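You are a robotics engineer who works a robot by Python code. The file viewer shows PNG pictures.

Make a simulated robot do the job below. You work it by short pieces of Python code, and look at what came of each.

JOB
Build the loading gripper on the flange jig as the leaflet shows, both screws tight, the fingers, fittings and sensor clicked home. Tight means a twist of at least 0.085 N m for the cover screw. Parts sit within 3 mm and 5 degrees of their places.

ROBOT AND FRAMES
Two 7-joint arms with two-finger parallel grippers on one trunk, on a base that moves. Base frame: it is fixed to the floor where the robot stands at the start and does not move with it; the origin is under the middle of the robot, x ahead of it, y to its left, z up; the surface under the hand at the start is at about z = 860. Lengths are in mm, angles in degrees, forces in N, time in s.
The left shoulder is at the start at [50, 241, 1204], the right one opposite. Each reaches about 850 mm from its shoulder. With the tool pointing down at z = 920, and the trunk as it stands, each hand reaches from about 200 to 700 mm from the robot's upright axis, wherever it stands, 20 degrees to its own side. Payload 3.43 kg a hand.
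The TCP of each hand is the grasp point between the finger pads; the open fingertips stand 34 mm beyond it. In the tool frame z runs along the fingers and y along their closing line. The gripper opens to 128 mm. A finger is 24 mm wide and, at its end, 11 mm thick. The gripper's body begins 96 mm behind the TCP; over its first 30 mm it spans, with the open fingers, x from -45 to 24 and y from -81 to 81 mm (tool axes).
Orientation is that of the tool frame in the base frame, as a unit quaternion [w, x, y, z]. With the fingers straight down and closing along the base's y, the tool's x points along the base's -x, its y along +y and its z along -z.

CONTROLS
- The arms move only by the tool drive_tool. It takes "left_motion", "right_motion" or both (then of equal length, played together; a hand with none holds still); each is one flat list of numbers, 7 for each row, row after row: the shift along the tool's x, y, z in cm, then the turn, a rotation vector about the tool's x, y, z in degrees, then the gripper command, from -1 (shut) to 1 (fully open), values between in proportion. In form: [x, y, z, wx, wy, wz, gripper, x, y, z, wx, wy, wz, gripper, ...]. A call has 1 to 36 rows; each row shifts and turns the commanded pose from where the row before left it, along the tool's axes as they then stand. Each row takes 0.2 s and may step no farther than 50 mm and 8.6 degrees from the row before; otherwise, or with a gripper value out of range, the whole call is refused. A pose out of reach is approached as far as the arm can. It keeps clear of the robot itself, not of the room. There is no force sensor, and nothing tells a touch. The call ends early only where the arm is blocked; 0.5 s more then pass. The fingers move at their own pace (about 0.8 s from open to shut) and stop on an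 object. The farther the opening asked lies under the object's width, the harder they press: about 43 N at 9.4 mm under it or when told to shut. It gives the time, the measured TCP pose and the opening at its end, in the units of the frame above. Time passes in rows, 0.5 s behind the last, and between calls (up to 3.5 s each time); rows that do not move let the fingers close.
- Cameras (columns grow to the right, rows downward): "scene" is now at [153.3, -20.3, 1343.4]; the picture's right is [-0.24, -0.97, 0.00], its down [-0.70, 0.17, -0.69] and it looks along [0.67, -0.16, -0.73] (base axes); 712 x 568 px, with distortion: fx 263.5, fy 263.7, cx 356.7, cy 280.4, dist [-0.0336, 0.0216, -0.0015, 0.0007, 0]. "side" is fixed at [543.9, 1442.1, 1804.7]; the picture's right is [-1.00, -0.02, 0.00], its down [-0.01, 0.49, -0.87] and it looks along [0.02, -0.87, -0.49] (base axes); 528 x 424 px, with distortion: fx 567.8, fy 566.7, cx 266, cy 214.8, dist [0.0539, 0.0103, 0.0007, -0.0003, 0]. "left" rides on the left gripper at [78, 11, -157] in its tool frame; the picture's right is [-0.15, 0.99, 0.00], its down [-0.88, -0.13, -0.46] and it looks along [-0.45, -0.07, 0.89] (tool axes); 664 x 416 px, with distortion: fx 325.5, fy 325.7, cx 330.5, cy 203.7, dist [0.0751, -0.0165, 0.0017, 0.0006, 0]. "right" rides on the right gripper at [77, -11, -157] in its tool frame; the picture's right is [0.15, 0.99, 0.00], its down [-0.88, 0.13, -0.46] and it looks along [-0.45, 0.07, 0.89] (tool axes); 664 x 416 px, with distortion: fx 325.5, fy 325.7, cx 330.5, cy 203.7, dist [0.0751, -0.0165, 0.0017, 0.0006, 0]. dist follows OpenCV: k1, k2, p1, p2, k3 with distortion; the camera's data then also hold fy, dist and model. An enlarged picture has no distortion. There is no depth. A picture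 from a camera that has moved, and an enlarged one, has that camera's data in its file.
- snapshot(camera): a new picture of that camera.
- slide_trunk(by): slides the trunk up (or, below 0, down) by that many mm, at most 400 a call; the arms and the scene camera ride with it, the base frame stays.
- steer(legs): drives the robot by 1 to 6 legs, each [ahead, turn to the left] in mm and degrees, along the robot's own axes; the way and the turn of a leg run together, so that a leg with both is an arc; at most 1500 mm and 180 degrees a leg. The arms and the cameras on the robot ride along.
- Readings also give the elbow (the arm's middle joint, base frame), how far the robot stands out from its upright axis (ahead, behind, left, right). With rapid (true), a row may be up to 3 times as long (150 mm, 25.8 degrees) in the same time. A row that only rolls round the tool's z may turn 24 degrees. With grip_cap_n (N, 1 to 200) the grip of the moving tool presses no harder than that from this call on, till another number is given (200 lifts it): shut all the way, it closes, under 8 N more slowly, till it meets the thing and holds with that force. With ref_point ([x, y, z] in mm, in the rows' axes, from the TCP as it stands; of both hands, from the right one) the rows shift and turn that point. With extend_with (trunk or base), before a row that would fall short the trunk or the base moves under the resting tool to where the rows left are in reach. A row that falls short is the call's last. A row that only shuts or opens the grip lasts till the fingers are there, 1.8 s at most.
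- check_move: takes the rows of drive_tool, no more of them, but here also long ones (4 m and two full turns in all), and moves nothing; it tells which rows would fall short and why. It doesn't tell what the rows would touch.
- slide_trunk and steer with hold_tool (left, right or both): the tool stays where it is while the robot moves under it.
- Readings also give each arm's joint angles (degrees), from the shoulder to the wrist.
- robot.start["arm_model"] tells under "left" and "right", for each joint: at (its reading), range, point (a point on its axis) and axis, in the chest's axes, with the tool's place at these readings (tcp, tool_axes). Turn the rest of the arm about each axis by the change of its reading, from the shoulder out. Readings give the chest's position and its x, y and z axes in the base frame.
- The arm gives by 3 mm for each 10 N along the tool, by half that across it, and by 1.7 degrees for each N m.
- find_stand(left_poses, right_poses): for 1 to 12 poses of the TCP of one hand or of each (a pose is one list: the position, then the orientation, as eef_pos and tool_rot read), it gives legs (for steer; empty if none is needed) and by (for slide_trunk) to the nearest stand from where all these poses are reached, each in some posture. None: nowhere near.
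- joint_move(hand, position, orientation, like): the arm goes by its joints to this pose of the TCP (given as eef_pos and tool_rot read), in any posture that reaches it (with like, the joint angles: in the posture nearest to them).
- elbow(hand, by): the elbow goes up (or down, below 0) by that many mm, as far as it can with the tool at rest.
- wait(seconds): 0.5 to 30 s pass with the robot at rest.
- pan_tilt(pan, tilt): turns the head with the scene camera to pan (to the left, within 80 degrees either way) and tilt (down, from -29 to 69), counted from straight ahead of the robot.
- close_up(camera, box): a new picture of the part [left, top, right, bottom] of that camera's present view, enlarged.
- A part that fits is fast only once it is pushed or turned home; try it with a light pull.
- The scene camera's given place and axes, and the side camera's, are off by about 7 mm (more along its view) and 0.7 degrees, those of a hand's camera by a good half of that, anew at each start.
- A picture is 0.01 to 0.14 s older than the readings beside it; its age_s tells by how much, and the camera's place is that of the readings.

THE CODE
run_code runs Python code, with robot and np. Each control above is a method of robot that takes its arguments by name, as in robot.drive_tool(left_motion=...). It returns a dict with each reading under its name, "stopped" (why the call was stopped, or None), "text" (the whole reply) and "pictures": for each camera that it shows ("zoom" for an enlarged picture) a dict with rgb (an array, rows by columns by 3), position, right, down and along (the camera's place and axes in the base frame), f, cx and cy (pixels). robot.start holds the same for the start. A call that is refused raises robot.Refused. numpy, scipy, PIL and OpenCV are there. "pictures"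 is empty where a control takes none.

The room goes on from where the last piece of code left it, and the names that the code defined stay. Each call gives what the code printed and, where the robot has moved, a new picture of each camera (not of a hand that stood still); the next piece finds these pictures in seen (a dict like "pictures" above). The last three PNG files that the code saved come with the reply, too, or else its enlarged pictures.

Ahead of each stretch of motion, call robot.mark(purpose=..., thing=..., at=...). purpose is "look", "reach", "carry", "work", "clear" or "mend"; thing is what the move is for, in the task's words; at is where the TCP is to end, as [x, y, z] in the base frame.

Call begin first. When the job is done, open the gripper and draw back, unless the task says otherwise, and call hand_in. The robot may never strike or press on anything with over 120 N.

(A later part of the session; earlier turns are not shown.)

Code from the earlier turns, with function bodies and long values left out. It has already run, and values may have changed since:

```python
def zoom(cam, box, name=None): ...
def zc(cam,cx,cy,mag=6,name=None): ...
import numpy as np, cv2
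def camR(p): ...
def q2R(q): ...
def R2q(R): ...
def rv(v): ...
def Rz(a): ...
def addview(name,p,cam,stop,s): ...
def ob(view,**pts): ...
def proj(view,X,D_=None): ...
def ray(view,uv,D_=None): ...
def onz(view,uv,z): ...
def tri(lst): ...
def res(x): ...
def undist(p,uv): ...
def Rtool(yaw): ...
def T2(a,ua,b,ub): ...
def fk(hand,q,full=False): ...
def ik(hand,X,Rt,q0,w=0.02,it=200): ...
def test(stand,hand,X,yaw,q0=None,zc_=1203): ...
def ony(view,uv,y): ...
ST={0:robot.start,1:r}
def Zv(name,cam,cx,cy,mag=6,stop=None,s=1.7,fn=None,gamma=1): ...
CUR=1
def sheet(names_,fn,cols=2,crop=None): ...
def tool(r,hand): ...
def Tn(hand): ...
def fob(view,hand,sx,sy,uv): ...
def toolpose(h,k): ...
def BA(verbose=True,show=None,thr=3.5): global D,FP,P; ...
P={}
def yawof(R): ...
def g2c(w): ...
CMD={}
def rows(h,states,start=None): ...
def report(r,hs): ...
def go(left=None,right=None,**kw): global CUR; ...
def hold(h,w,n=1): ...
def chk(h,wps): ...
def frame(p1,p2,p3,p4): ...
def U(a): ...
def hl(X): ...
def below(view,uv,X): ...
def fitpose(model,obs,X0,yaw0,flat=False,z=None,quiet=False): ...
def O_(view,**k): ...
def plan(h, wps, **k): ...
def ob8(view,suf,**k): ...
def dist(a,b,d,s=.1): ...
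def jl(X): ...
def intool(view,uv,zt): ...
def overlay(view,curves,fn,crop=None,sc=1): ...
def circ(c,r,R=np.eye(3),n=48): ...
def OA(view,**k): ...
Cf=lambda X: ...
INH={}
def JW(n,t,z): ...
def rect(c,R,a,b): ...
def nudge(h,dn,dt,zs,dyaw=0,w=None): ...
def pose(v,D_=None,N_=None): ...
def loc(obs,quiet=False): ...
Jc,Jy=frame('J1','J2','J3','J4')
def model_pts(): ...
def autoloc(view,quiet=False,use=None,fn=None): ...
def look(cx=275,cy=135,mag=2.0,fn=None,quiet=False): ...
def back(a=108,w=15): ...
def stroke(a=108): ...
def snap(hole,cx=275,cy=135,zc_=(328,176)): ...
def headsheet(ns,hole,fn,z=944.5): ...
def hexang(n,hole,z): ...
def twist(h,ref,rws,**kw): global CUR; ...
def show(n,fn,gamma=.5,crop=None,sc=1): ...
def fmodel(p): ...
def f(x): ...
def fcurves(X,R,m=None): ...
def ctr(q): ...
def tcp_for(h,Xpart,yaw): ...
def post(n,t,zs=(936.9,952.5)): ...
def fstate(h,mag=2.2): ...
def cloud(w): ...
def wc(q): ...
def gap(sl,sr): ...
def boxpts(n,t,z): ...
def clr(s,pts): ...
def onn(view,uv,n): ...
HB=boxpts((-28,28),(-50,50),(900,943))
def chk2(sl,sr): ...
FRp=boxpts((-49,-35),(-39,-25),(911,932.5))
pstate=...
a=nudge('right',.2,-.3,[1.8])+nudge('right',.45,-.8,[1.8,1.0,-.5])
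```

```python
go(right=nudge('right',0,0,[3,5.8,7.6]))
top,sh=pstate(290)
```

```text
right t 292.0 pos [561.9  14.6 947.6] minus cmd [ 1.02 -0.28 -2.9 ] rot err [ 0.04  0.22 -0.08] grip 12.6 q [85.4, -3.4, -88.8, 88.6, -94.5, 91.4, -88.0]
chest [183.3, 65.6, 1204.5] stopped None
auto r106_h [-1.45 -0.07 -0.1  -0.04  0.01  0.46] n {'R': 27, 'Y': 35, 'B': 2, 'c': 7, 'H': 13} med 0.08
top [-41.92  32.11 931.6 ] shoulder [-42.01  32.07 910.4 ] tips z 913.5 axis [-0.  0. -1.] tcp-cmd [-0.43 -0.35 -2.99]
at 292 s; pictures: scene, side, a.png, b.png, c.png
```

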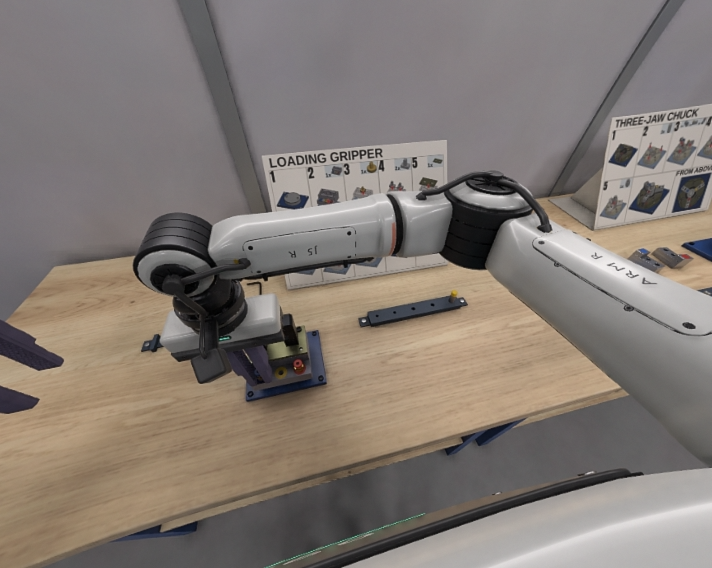

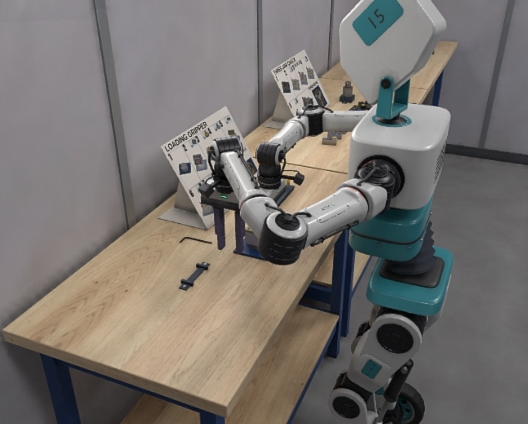

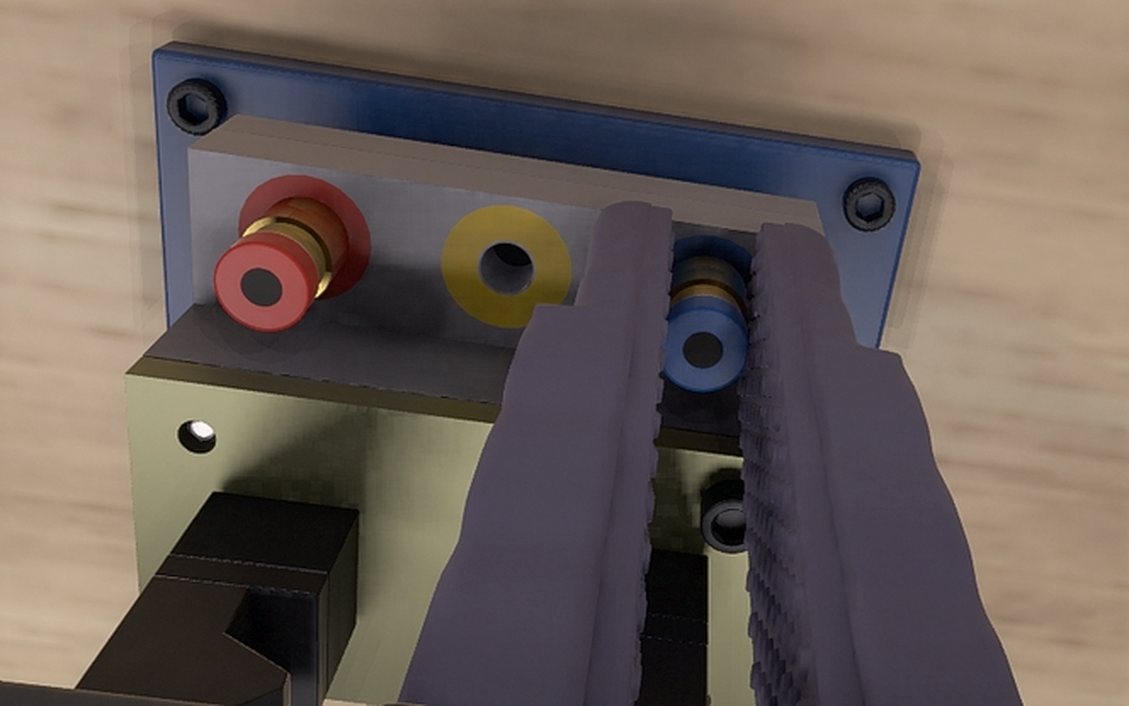

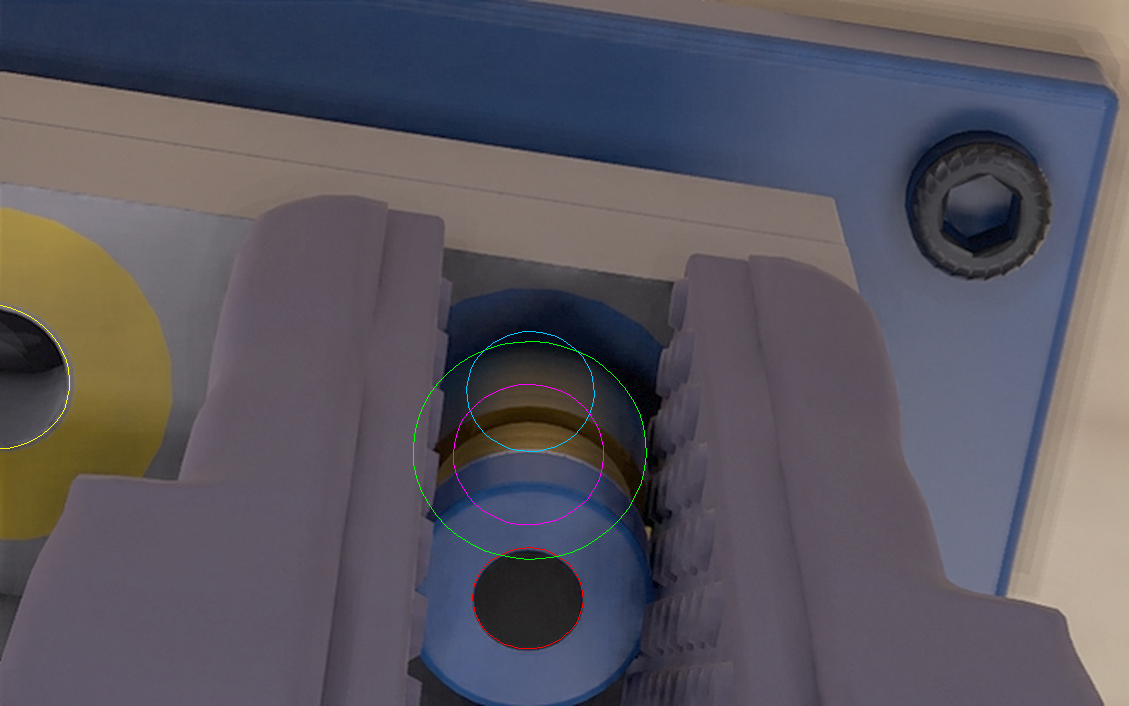

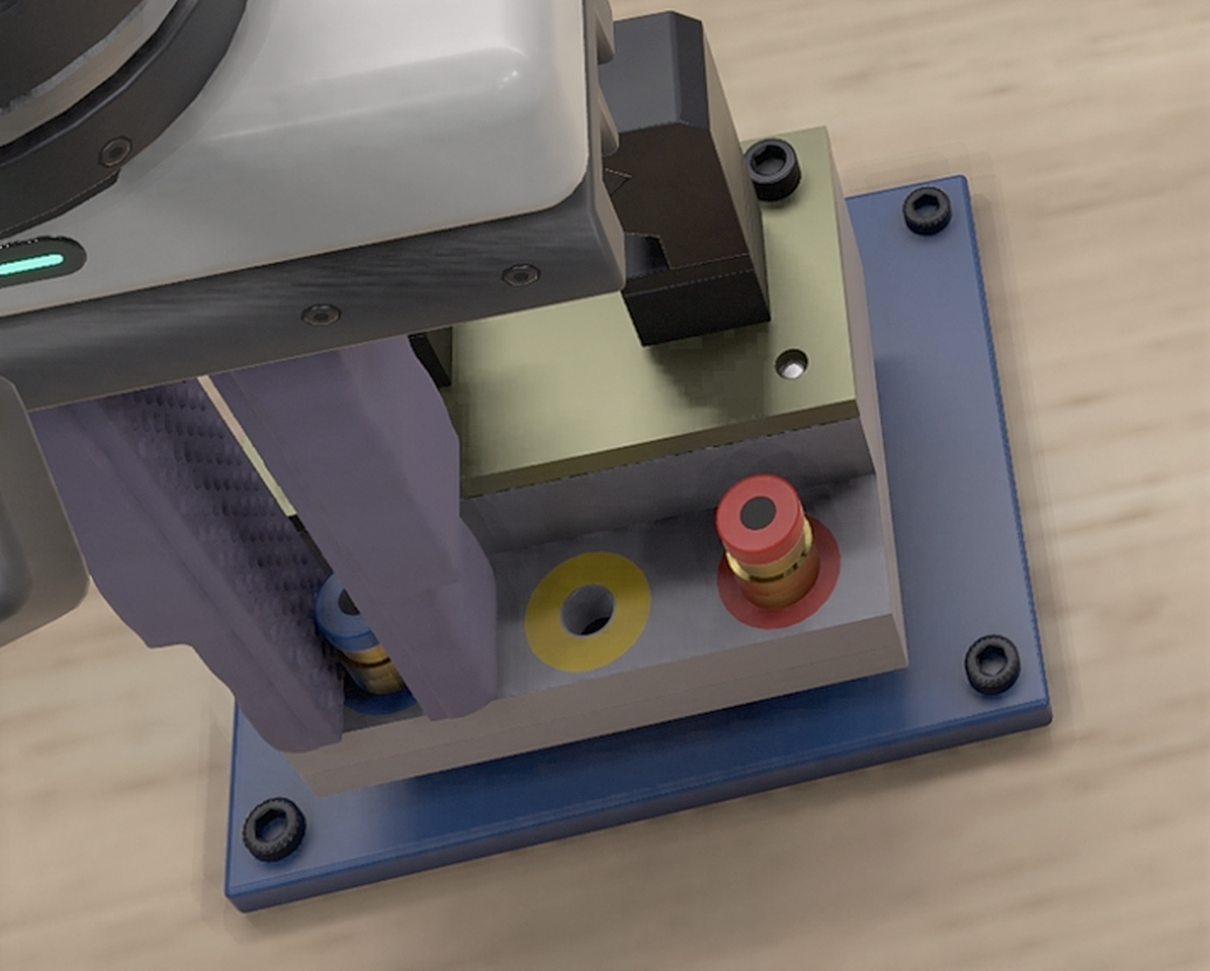

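```python
c=CMD['right']
robot.mark(purpose='clear',thing='blue fitting',at=[float(c['X'][0]),float(c['X'][1]),982.])
a=nudge('right',0,0,[-2.6]); go(right=a+[[*a[-1][:4],26]])
c=CMD['right']; G=JW(59.9-4.5,-378.0,873+14+34)
wr=[(*(c['X'][:2]-2*U(Jy)[:2]),985,Jy,26,20),(*JW(-47,-105,985),Jy,26),(*G[:2],968,Jy,26),(*G,Jy,26,18)]
sr=plan('right',wr,blend=18); FBp=boxpts((-49,-35),(25,39),(911,932.5))
print(np.round([[*jl(q[:3])] for q in sr],1)); print(clr(sr,HB),clr(sr,FRp),clr(sr,FBp)); ok=chk2(hold('left',40),sr)
if ok and ST[CUR]['right_grip_width']>22:
    robot.mark(purpose='reach',thing='sensor',at=[float(x) for x in G])
    go(right=sr)
    Zv('r%d_f'%CUR,'right',332,170,5,gamma=.7); overlay('r%d_f'%CUR,[circ(P['FY'],6.3),circ(JW(59.8,-378.4,873),6)],'b.png')
    Zv('d%d_j'%CUR,'scene',280,352,6,fn='c.png',gamma=.7)
```

```text
right t 293.0 pos [562.6  14.5 950. ] minus cmd [ 1.72 -0.38  2.1 ] rot err [ 0.16  0.2  -0.08] grip 26.6 q [85.4, -3.4, -88.8, 88.3, -94.4, 91.4, -88.3]
chest [183.0, 65.6, 1204.9] stopped None
[[ -45.2   32.6  960. ]
 [ -46.4   28.5  980.7]
 [ -46.7    3.4  985. ]
 [ -46.8  -34.   985. ]
 [ -46.9  -75.4  985. ]
 [ -42.5 -116.4  984.3]
 [ -28.1 -155.3  981.9]
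 [ -13.6 -194.   979.5]
 [   0.9 -232.8  977. ]
 [  15.5 -271.6  974.6]
 [  30.  -310.3  972.2]
 [  43.5 -346.3  970. ]
 [  52.8 -371.   966.2]
 [  55.4 -378.   947.1]
 [  55.4 -378.   929.5]
 [  55.4 -378.   921. ]]
[  5.   8.  10.  11.  11.  43.  75. 111. 148. 175. 202. 230. 249. 247. 241. 238.] [ 28.  33.  19.  19.  22.  56.  89. 125. 163. 192. 220. 250. 271. 269. 263. 260.] [  5.  14.  19.  40.  77. 113. 149. 185. 210. 240. 273. 305. 327. 327. 322. 319.]
every row is in reach
right t 296.6 pos [ 494.5 -401.5  921. ] minus cmd [-1.5   1.19  0.  ] rot err [0.13 0.09 0.03] grip 26.6 q [79.3, 58.5, -84.9, 99.8, -96.0, 87.1, -138.8]
chest [184.8, 66.5, 1207.2] stopped None
at 297 s; pictures: scene, right, side, b.png, c.png
```

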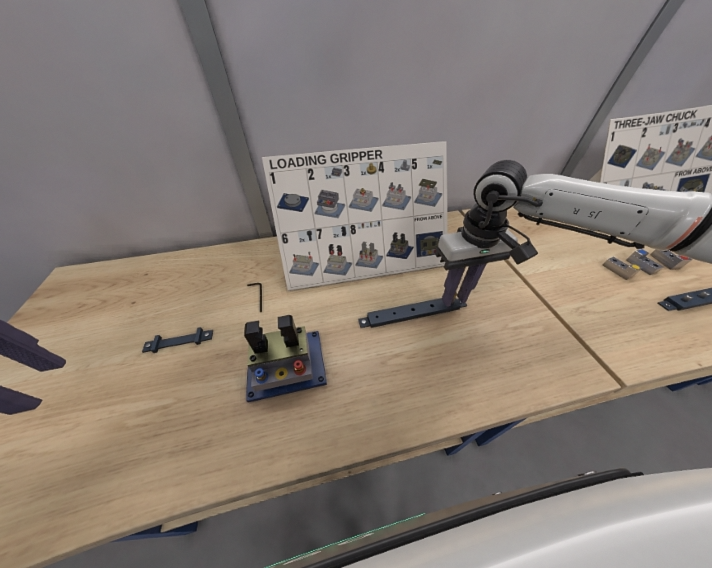

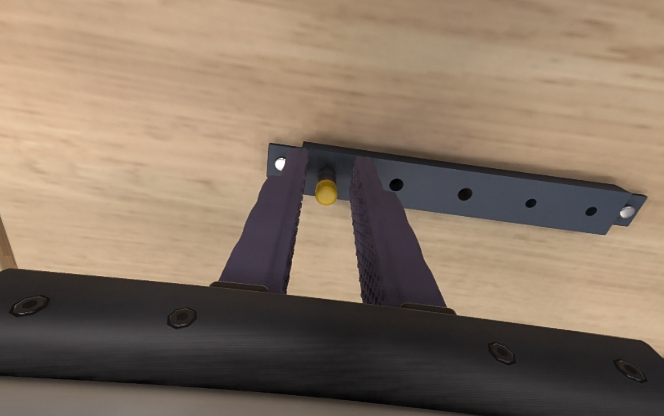

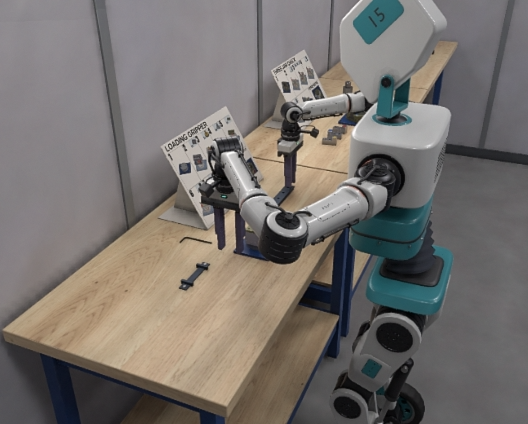

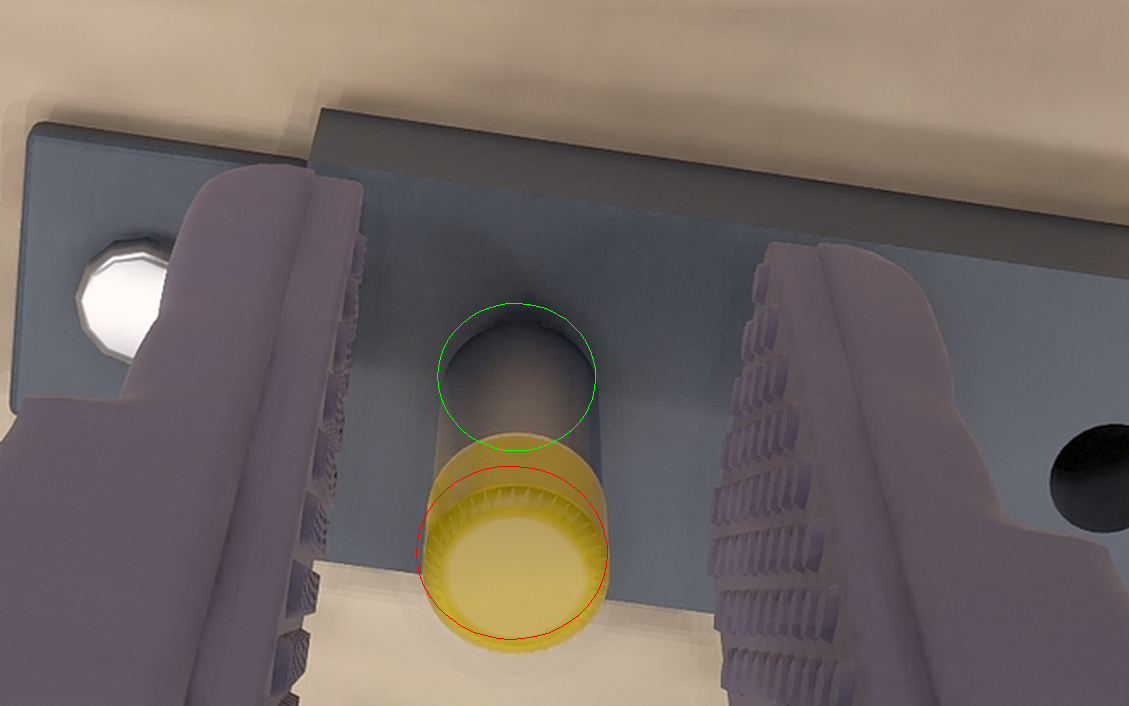

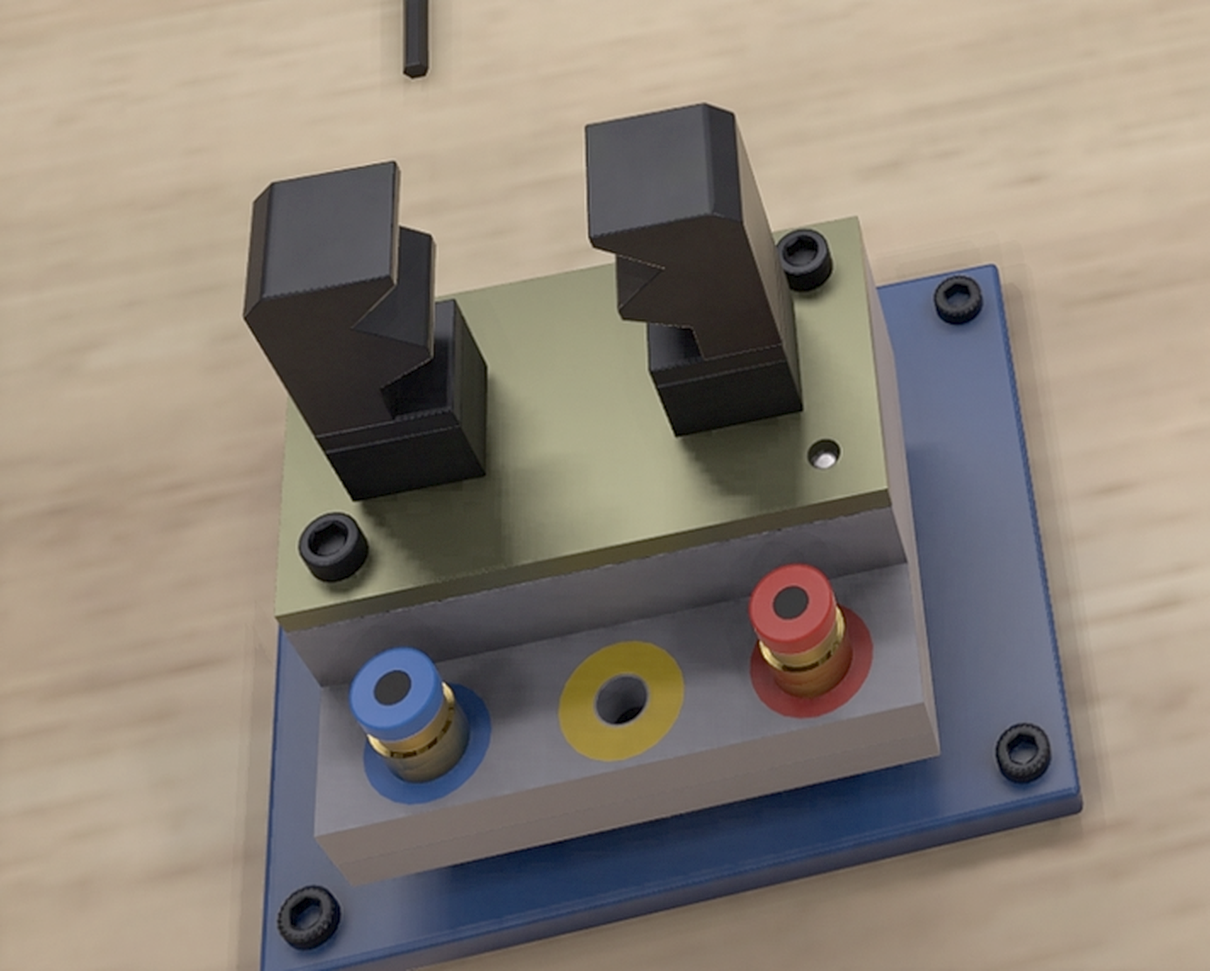

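```python
X,R=toolpose('right',CUR); n='r%d_f'%CUR; Xt=onz(n,(515,577),904.6); dr=R.T@(Xt-X); print('sensor top',jl(Xt),'in tool',dr)
overlay(n,[circ(Xt,4.8),circ([*Xt[:2],903.1],6.2),circ([*Xt[:2],894.6],6.2),circ([*Xt[:2],873],6)],'a.png',(380,280,680,680),2.3)
c=CMD['right']; Tr=c['X']+R[:,1]*dr[1]*.8+R[:,0]*(dr[0]+4.8)
go(right=[[*Tr[:2],c['X'][2],c['yaw'],26],[*Tr[:2],c['X'][2],c['yaw'],0]])
Zv('r%d_f'%CUR,'right',332,175,6,gamma=.7,fn='b.png')
```

```text
sensor top [  61.36 -378.01  904.6 ] in tool [-7.84 -0.57 16.38]
right t 297.4 pos [ 497.1 -402.9  923.9] minus cmd [-1.53  1.37  2.9 ] rot err [0.13 0.09 0.03] grip 10.8 q [79.3, 58.1, -84.8, 99.0, -96.0, 87.1, -139.2]
chest [184.8, 66.5, 1207.2] stopped None
at 297 s; pictures: scene, right, side, a.png, b.png
```

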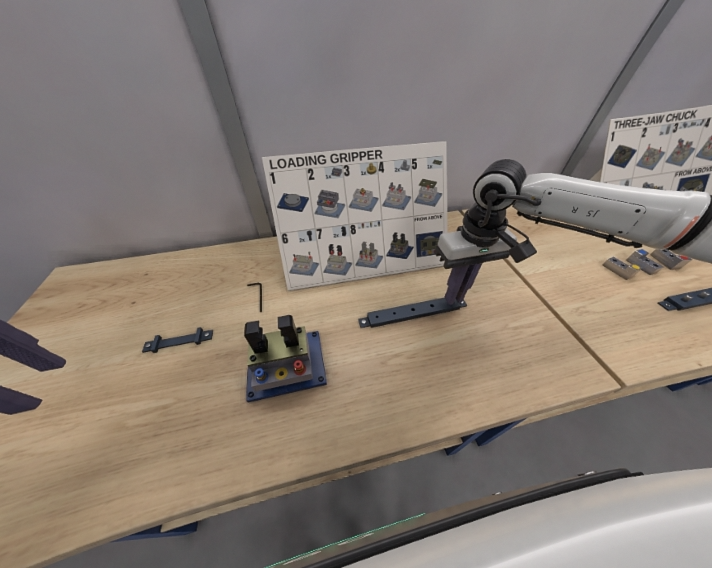

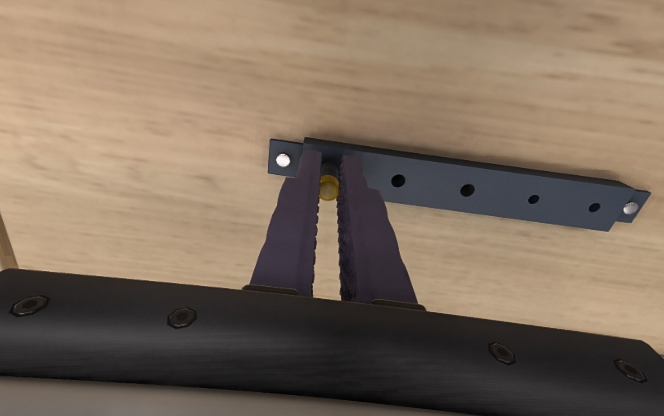

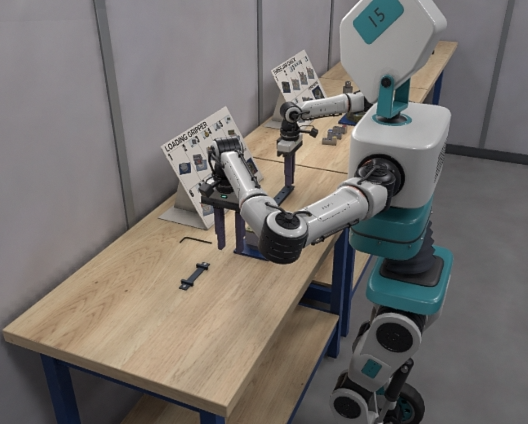

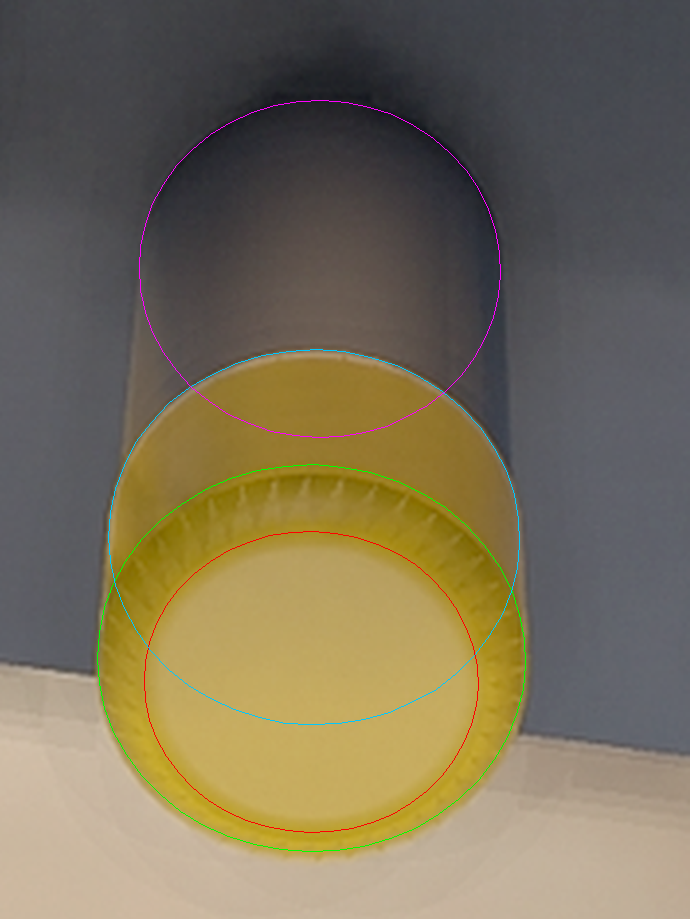

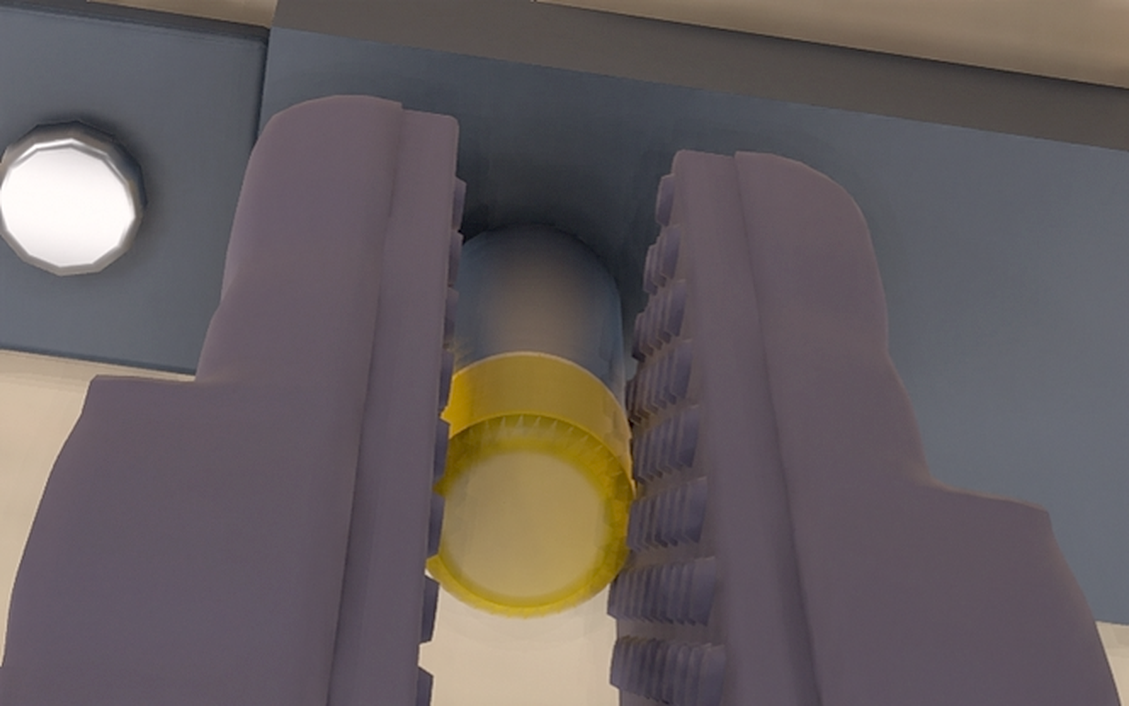

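```python
X,R=toolpose('right',CUR); Xt=onz('r%d_f'%CUR,(526,523),904.6); INH['right']=(R.T@(Xt-X),np.eye(3)); print('sensor top in tool',INH['right'][0])
c=CMD['right']; T=tcp_for('right',JW(-42.1,0.5,911.2+31.6+10+7),Jy)
wr=[(*c['X'][:2],c['X'][2]+18,Jy,0,8),(*c['X'][:2],c['X'][2]+55,Jy,0,25),(*JW(-52,-130,1010),Jy,0),(*JW(-48,-12,1010),Jy,0,35),(*T[:2],T[2]+14,Jy,0,15),(*T,Jy,0,8)]
sr=plan('right',wr,blend=18); s2=sr.copy(); s2[:,4]=12
print(np.round([[*jl(q[:3]),q[2]-INH['right'][0][2]-41.6] for q in sr],1)); print(clr(s2,HB),clr(s2,FRp),clr(s2,FBp))
if chk2(hold('left',40),sr):
    robot.mark(purpose='carry',thing='sensor',at=[float(T[0]),float(T[1]),float(T[2]-17)])
    go(right=sr); top,sh=pstate(331,31.6,(4.8,6))
```

```text
sensor top in tool [-6.11  0.35 19.29]
[[  58.4 -378.5  928.4  867.5]
 [  58.4 -378.5  938.2  877.3]
 [  58.4 -378.5  958.8  897.9]
 [  53.6 -367.6  977.1  916.2]
 [  42.4 -342.3  980.9  920.1]
 [  26.9 -307.4  985.7  924.8]
 [  10.8 -271.2  990.7  929.8]
 [  -5.3 -235.1  995.6  934.7]
 [ -21.4 -198.9 1000.6  939.7]
 [ -37.4 -162.7 1005.5  944.6]
 [ -49.8 -130.5 1009.4  948.5]
 [ -50.9  -97.4 1010.   949.1]
 [ -49.8  -64.2 1010.   949.1]
 [ -48.7  -31.7 1010.   949.1]
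 [ -48.1   -9.5 1005.7  944.8]
 [ -48.2   -1.3  994.2  933.3]
 [ -48.2    0.2  985.3  924.4]
 [ -48.2    0.2  979.1  918.2]]
[241. 244. 253. 252. 233. 208. 187. 161. 129.  99.  72.  46.  35.  34.  30.  19.  12.   9.] [263. 267. 275. 274. 253. 226. 203. 176. 143. 114.  86.  60.  44.  44.  39.  28.  20.  15.] [322. 325. 332. 329. 306. 277. 249. 224. 203. 171. 143. 114.  84.  59.  43.  29.  20.  15.]
every row is in reach
right t 301.5 pos [544.5 -12.9 980. ] minus cmd [-0.61  0.79  0.91] rot err [0.13 0.09 0.03] grip 10.8 q [88.5, 2.6, -86.2, 95.8, -90.9, 93.7, -86.9]
chest [184.4, 66.1, 1202.6] stopped None
auto r110_h [ 0.78 -1.37 -1.28  0.02  0.38  0.31] n {'R': 25, 'Y': 11, 'B': 20, 'c': 18, 'H': 14} med 0.04
top [-41.9    0.05 959.38] shoulder [-42.17   0.03 927.78] tips z 944.7 axis [-0.01  0.   -1.  ] tcp-cmd [ 0.16 -0.58 -0.37]
at 301 s; pictures: scene, right, side, a.png, b.png, c.png
```

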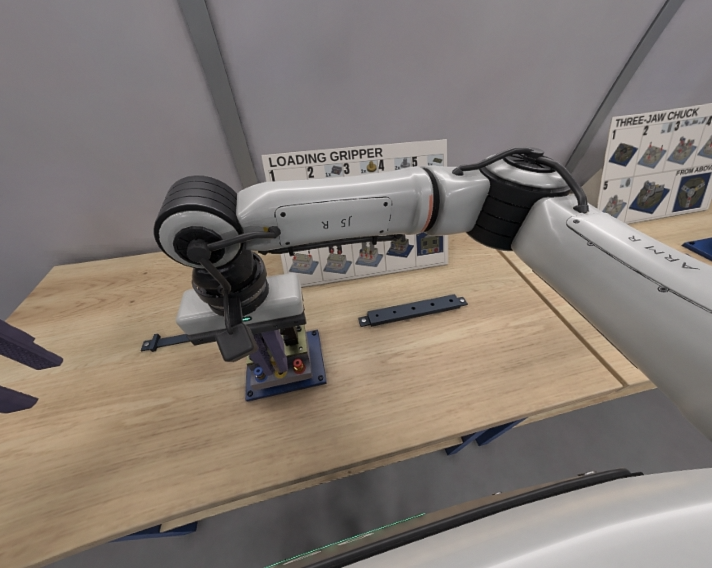

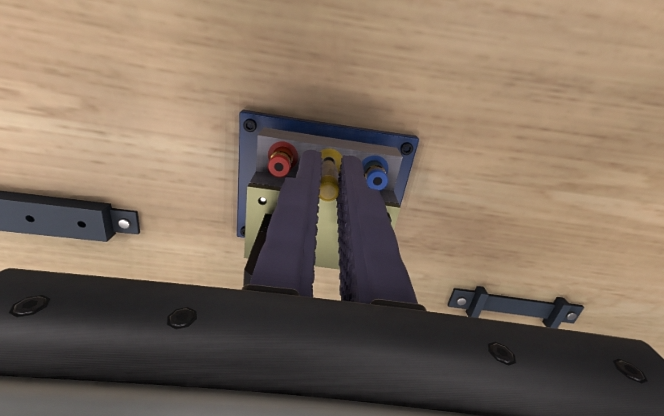

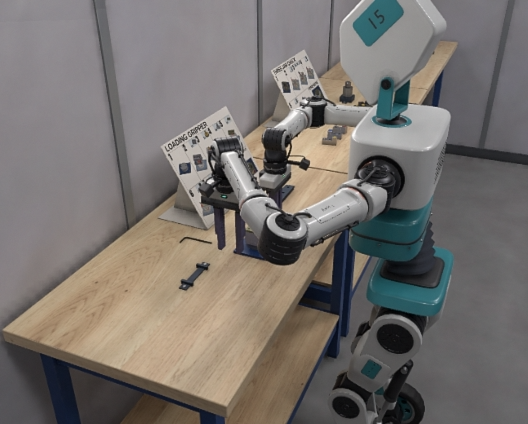

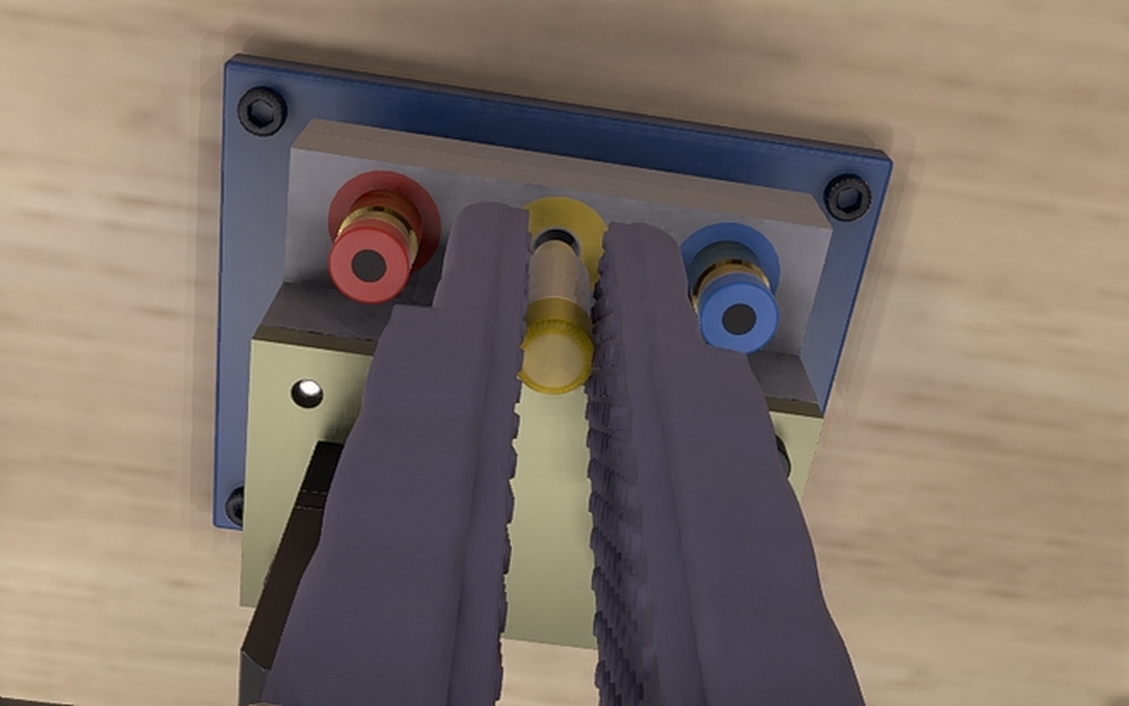

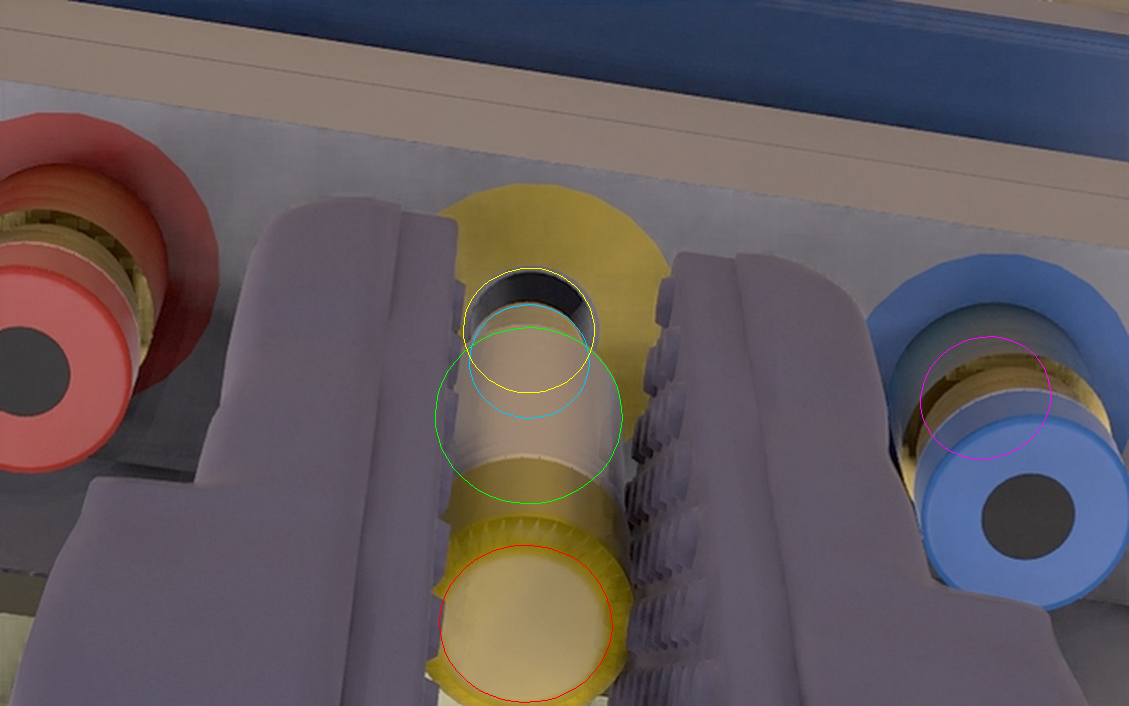

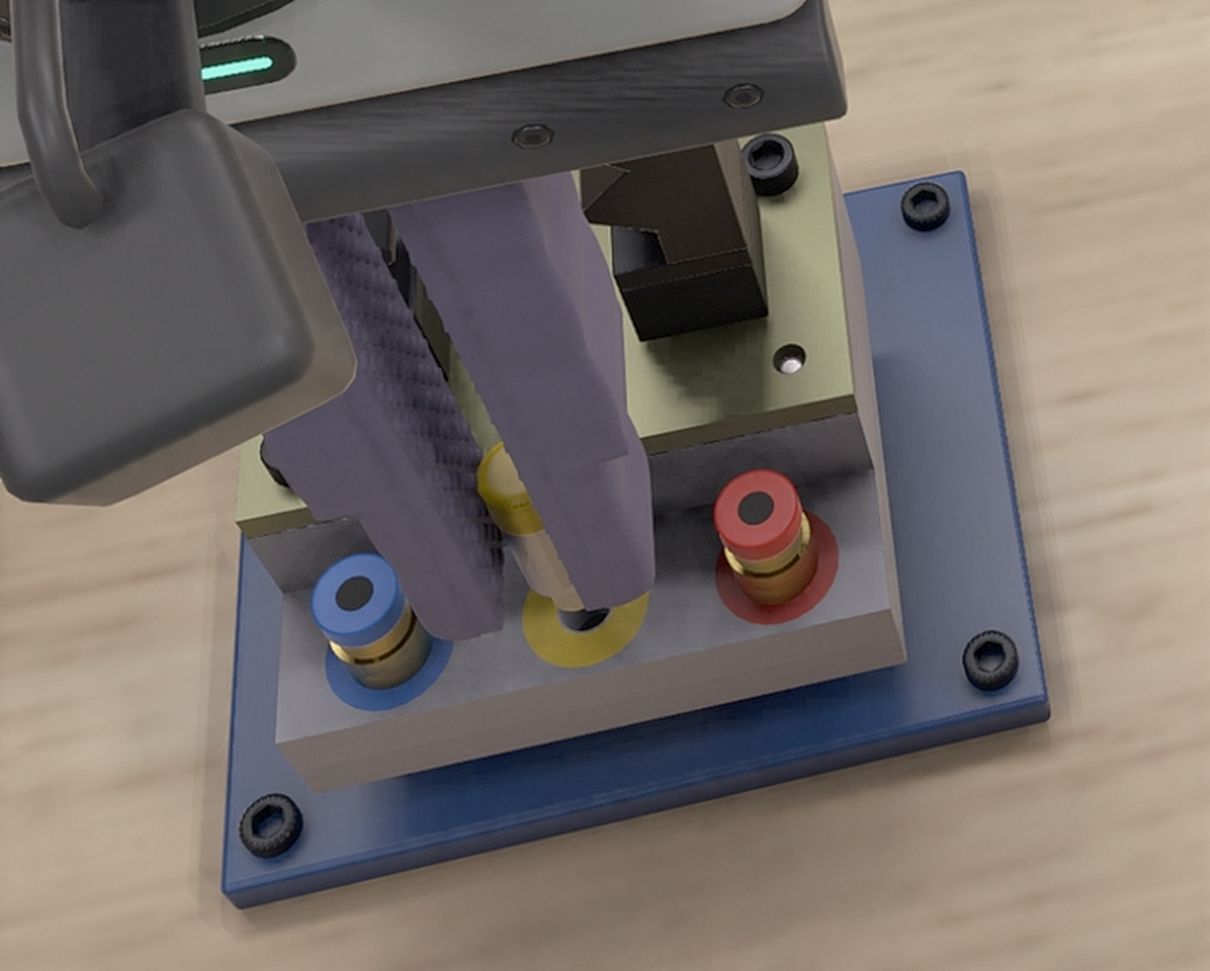

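```python
go(right=nudge('right',.3,0,[-2,-4,-6,-8,-9.8]))
top,sh=pstate(331,31.6,(4.8,6))
```

```text
right t 302.7 pos [546.3 -13.9 970.5] minus cmd [ 0.91 -0.1   1.21] rot err [-0.09  0.13 -0.08] grip 10.8 q [87.7, 2.6, -87.1, 95.7, -91.9, 93.0, -86.9]
chest [184.3, 66.1, 1202.6] stopped None
auto r111_h [-0.53 -0.08 -1.28  0.06  0.21  0.4 ] n {'R': 23, 'Y': 9, 'B': 20, 'c': 18, 'H': 13} med 0.05
top [-41.49   0.46 949.9 ] shoulder [-41.65   0.37 918.3 ] tips z 935.2 axis [-0.01 -0.   -1.  ] tcp-cmd [ 0.38 -0.18 -0.06]
at 303 s; pictures: scene, right, side, a.png, b.png, c.png
```

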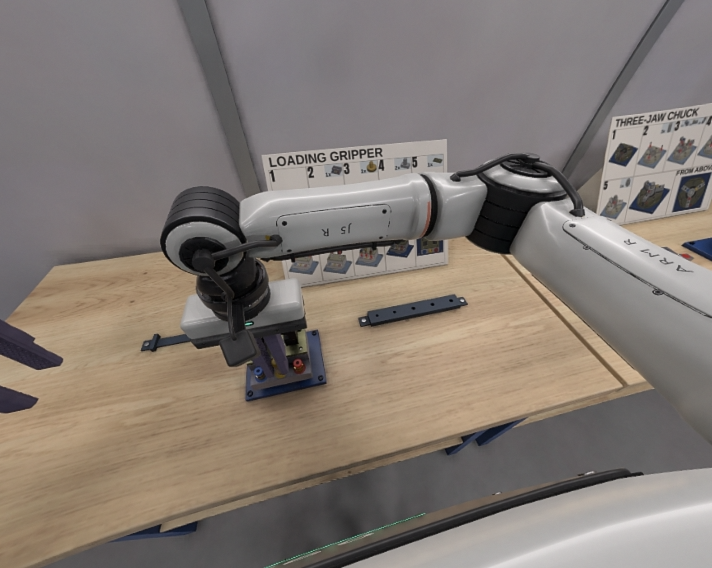

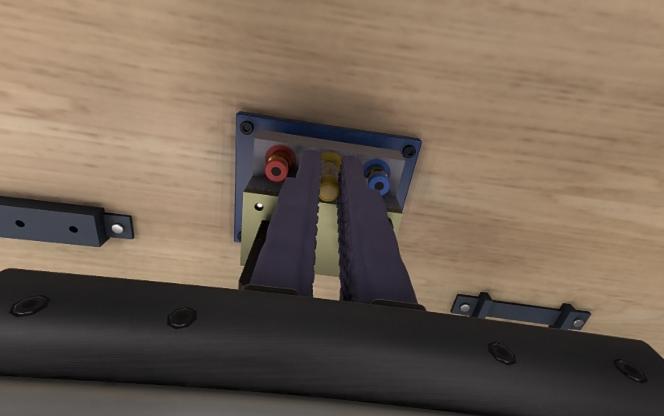

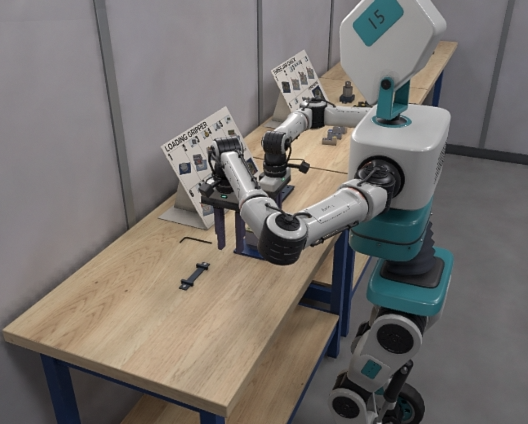

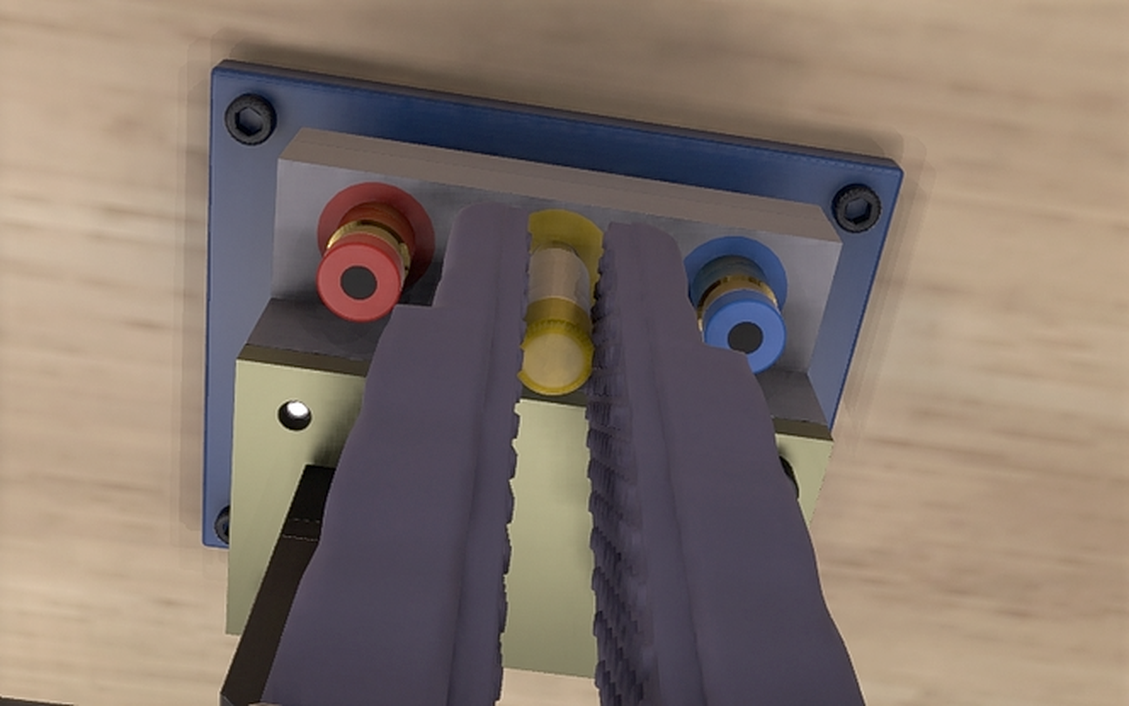

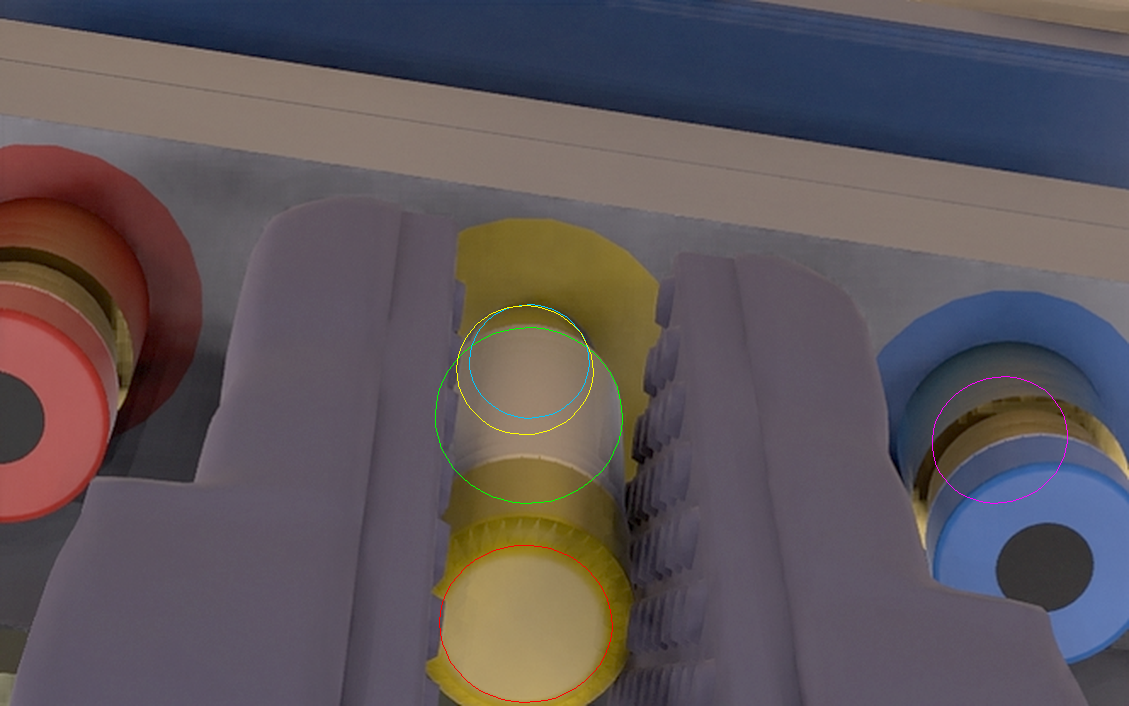

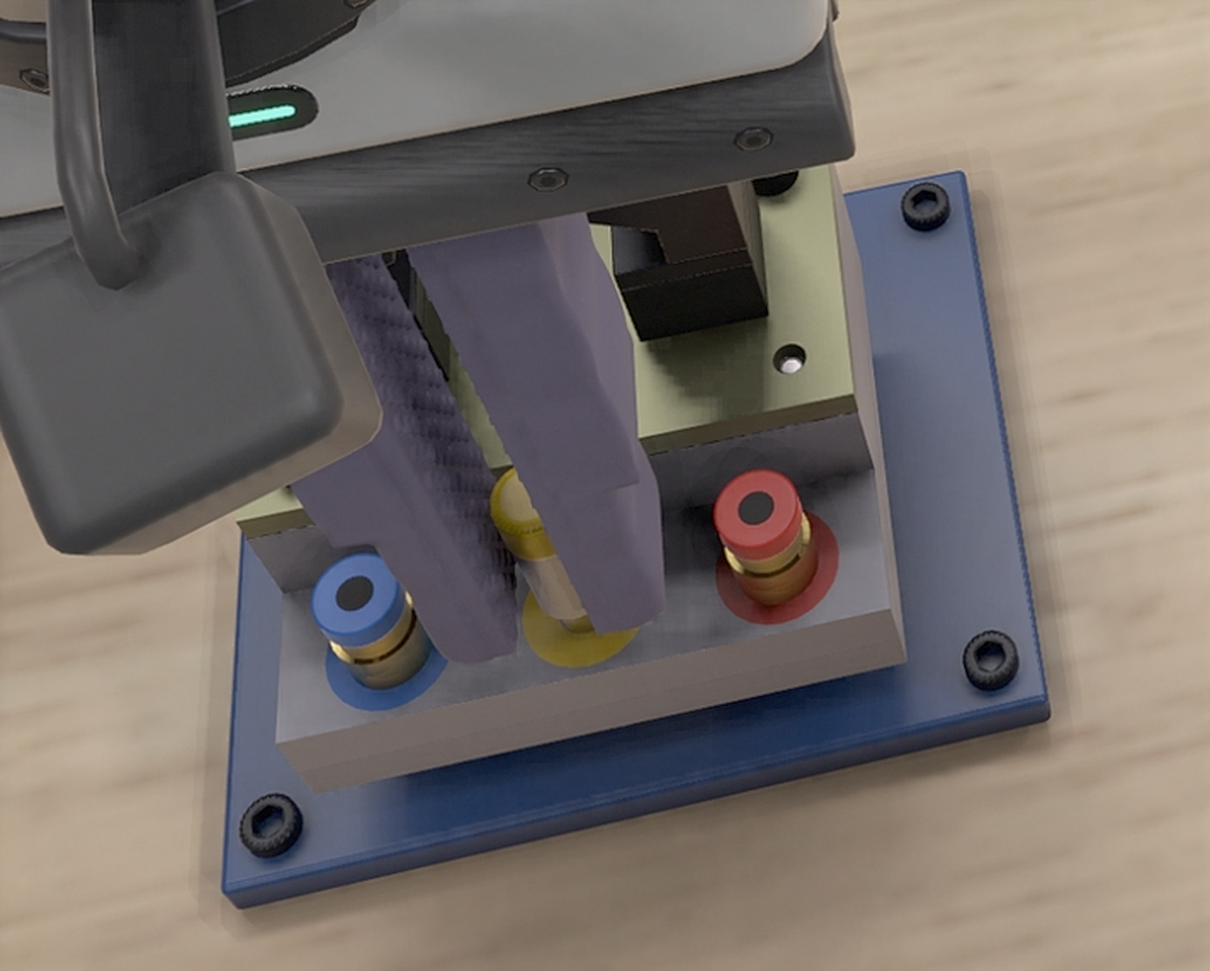

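```python
robot.mark(purpose='work',thing='sensor',at=[float(CMD['right']['X'][0]),float(CMD['right']['X'][1]),float(CMD['right']['X'][2]-7)])
go(right=nudge('right',-.3,-.3,[-2.5,-5,-7.7,-10.3,-12.7]))
top,sh=pstate(331,31.6,(4.8,6))
```

```text
right t 303.9 pos [547.  -14.4 958.9] minus cmd [ 2.   -0.43  2.31] rot err [-0.11  0.02  0.03] grip 10.8 q [86.9, 2.6, -88.2, 95.7, -93.1, 92.0, -87.0]
chest [184.4, 66.2, 1202.7] stopped None
auto r112_h [-0.41  0.18 -0.26  0.05  0.07  0.22] n {'R': 20, 'Y': 9, 'B': 20, 'c': 13, 'H': 13} med 0.05
top [-40.56   0.57 939.35] shoulder [-40.59   0.52 907.75] tips z 924.6 axis [-0. -0. -1.] tcp-cmd [ 1.59 -0.25  2.06]
at 304 s; pictures: scene, right, side, a.png, b.png, c.png
```

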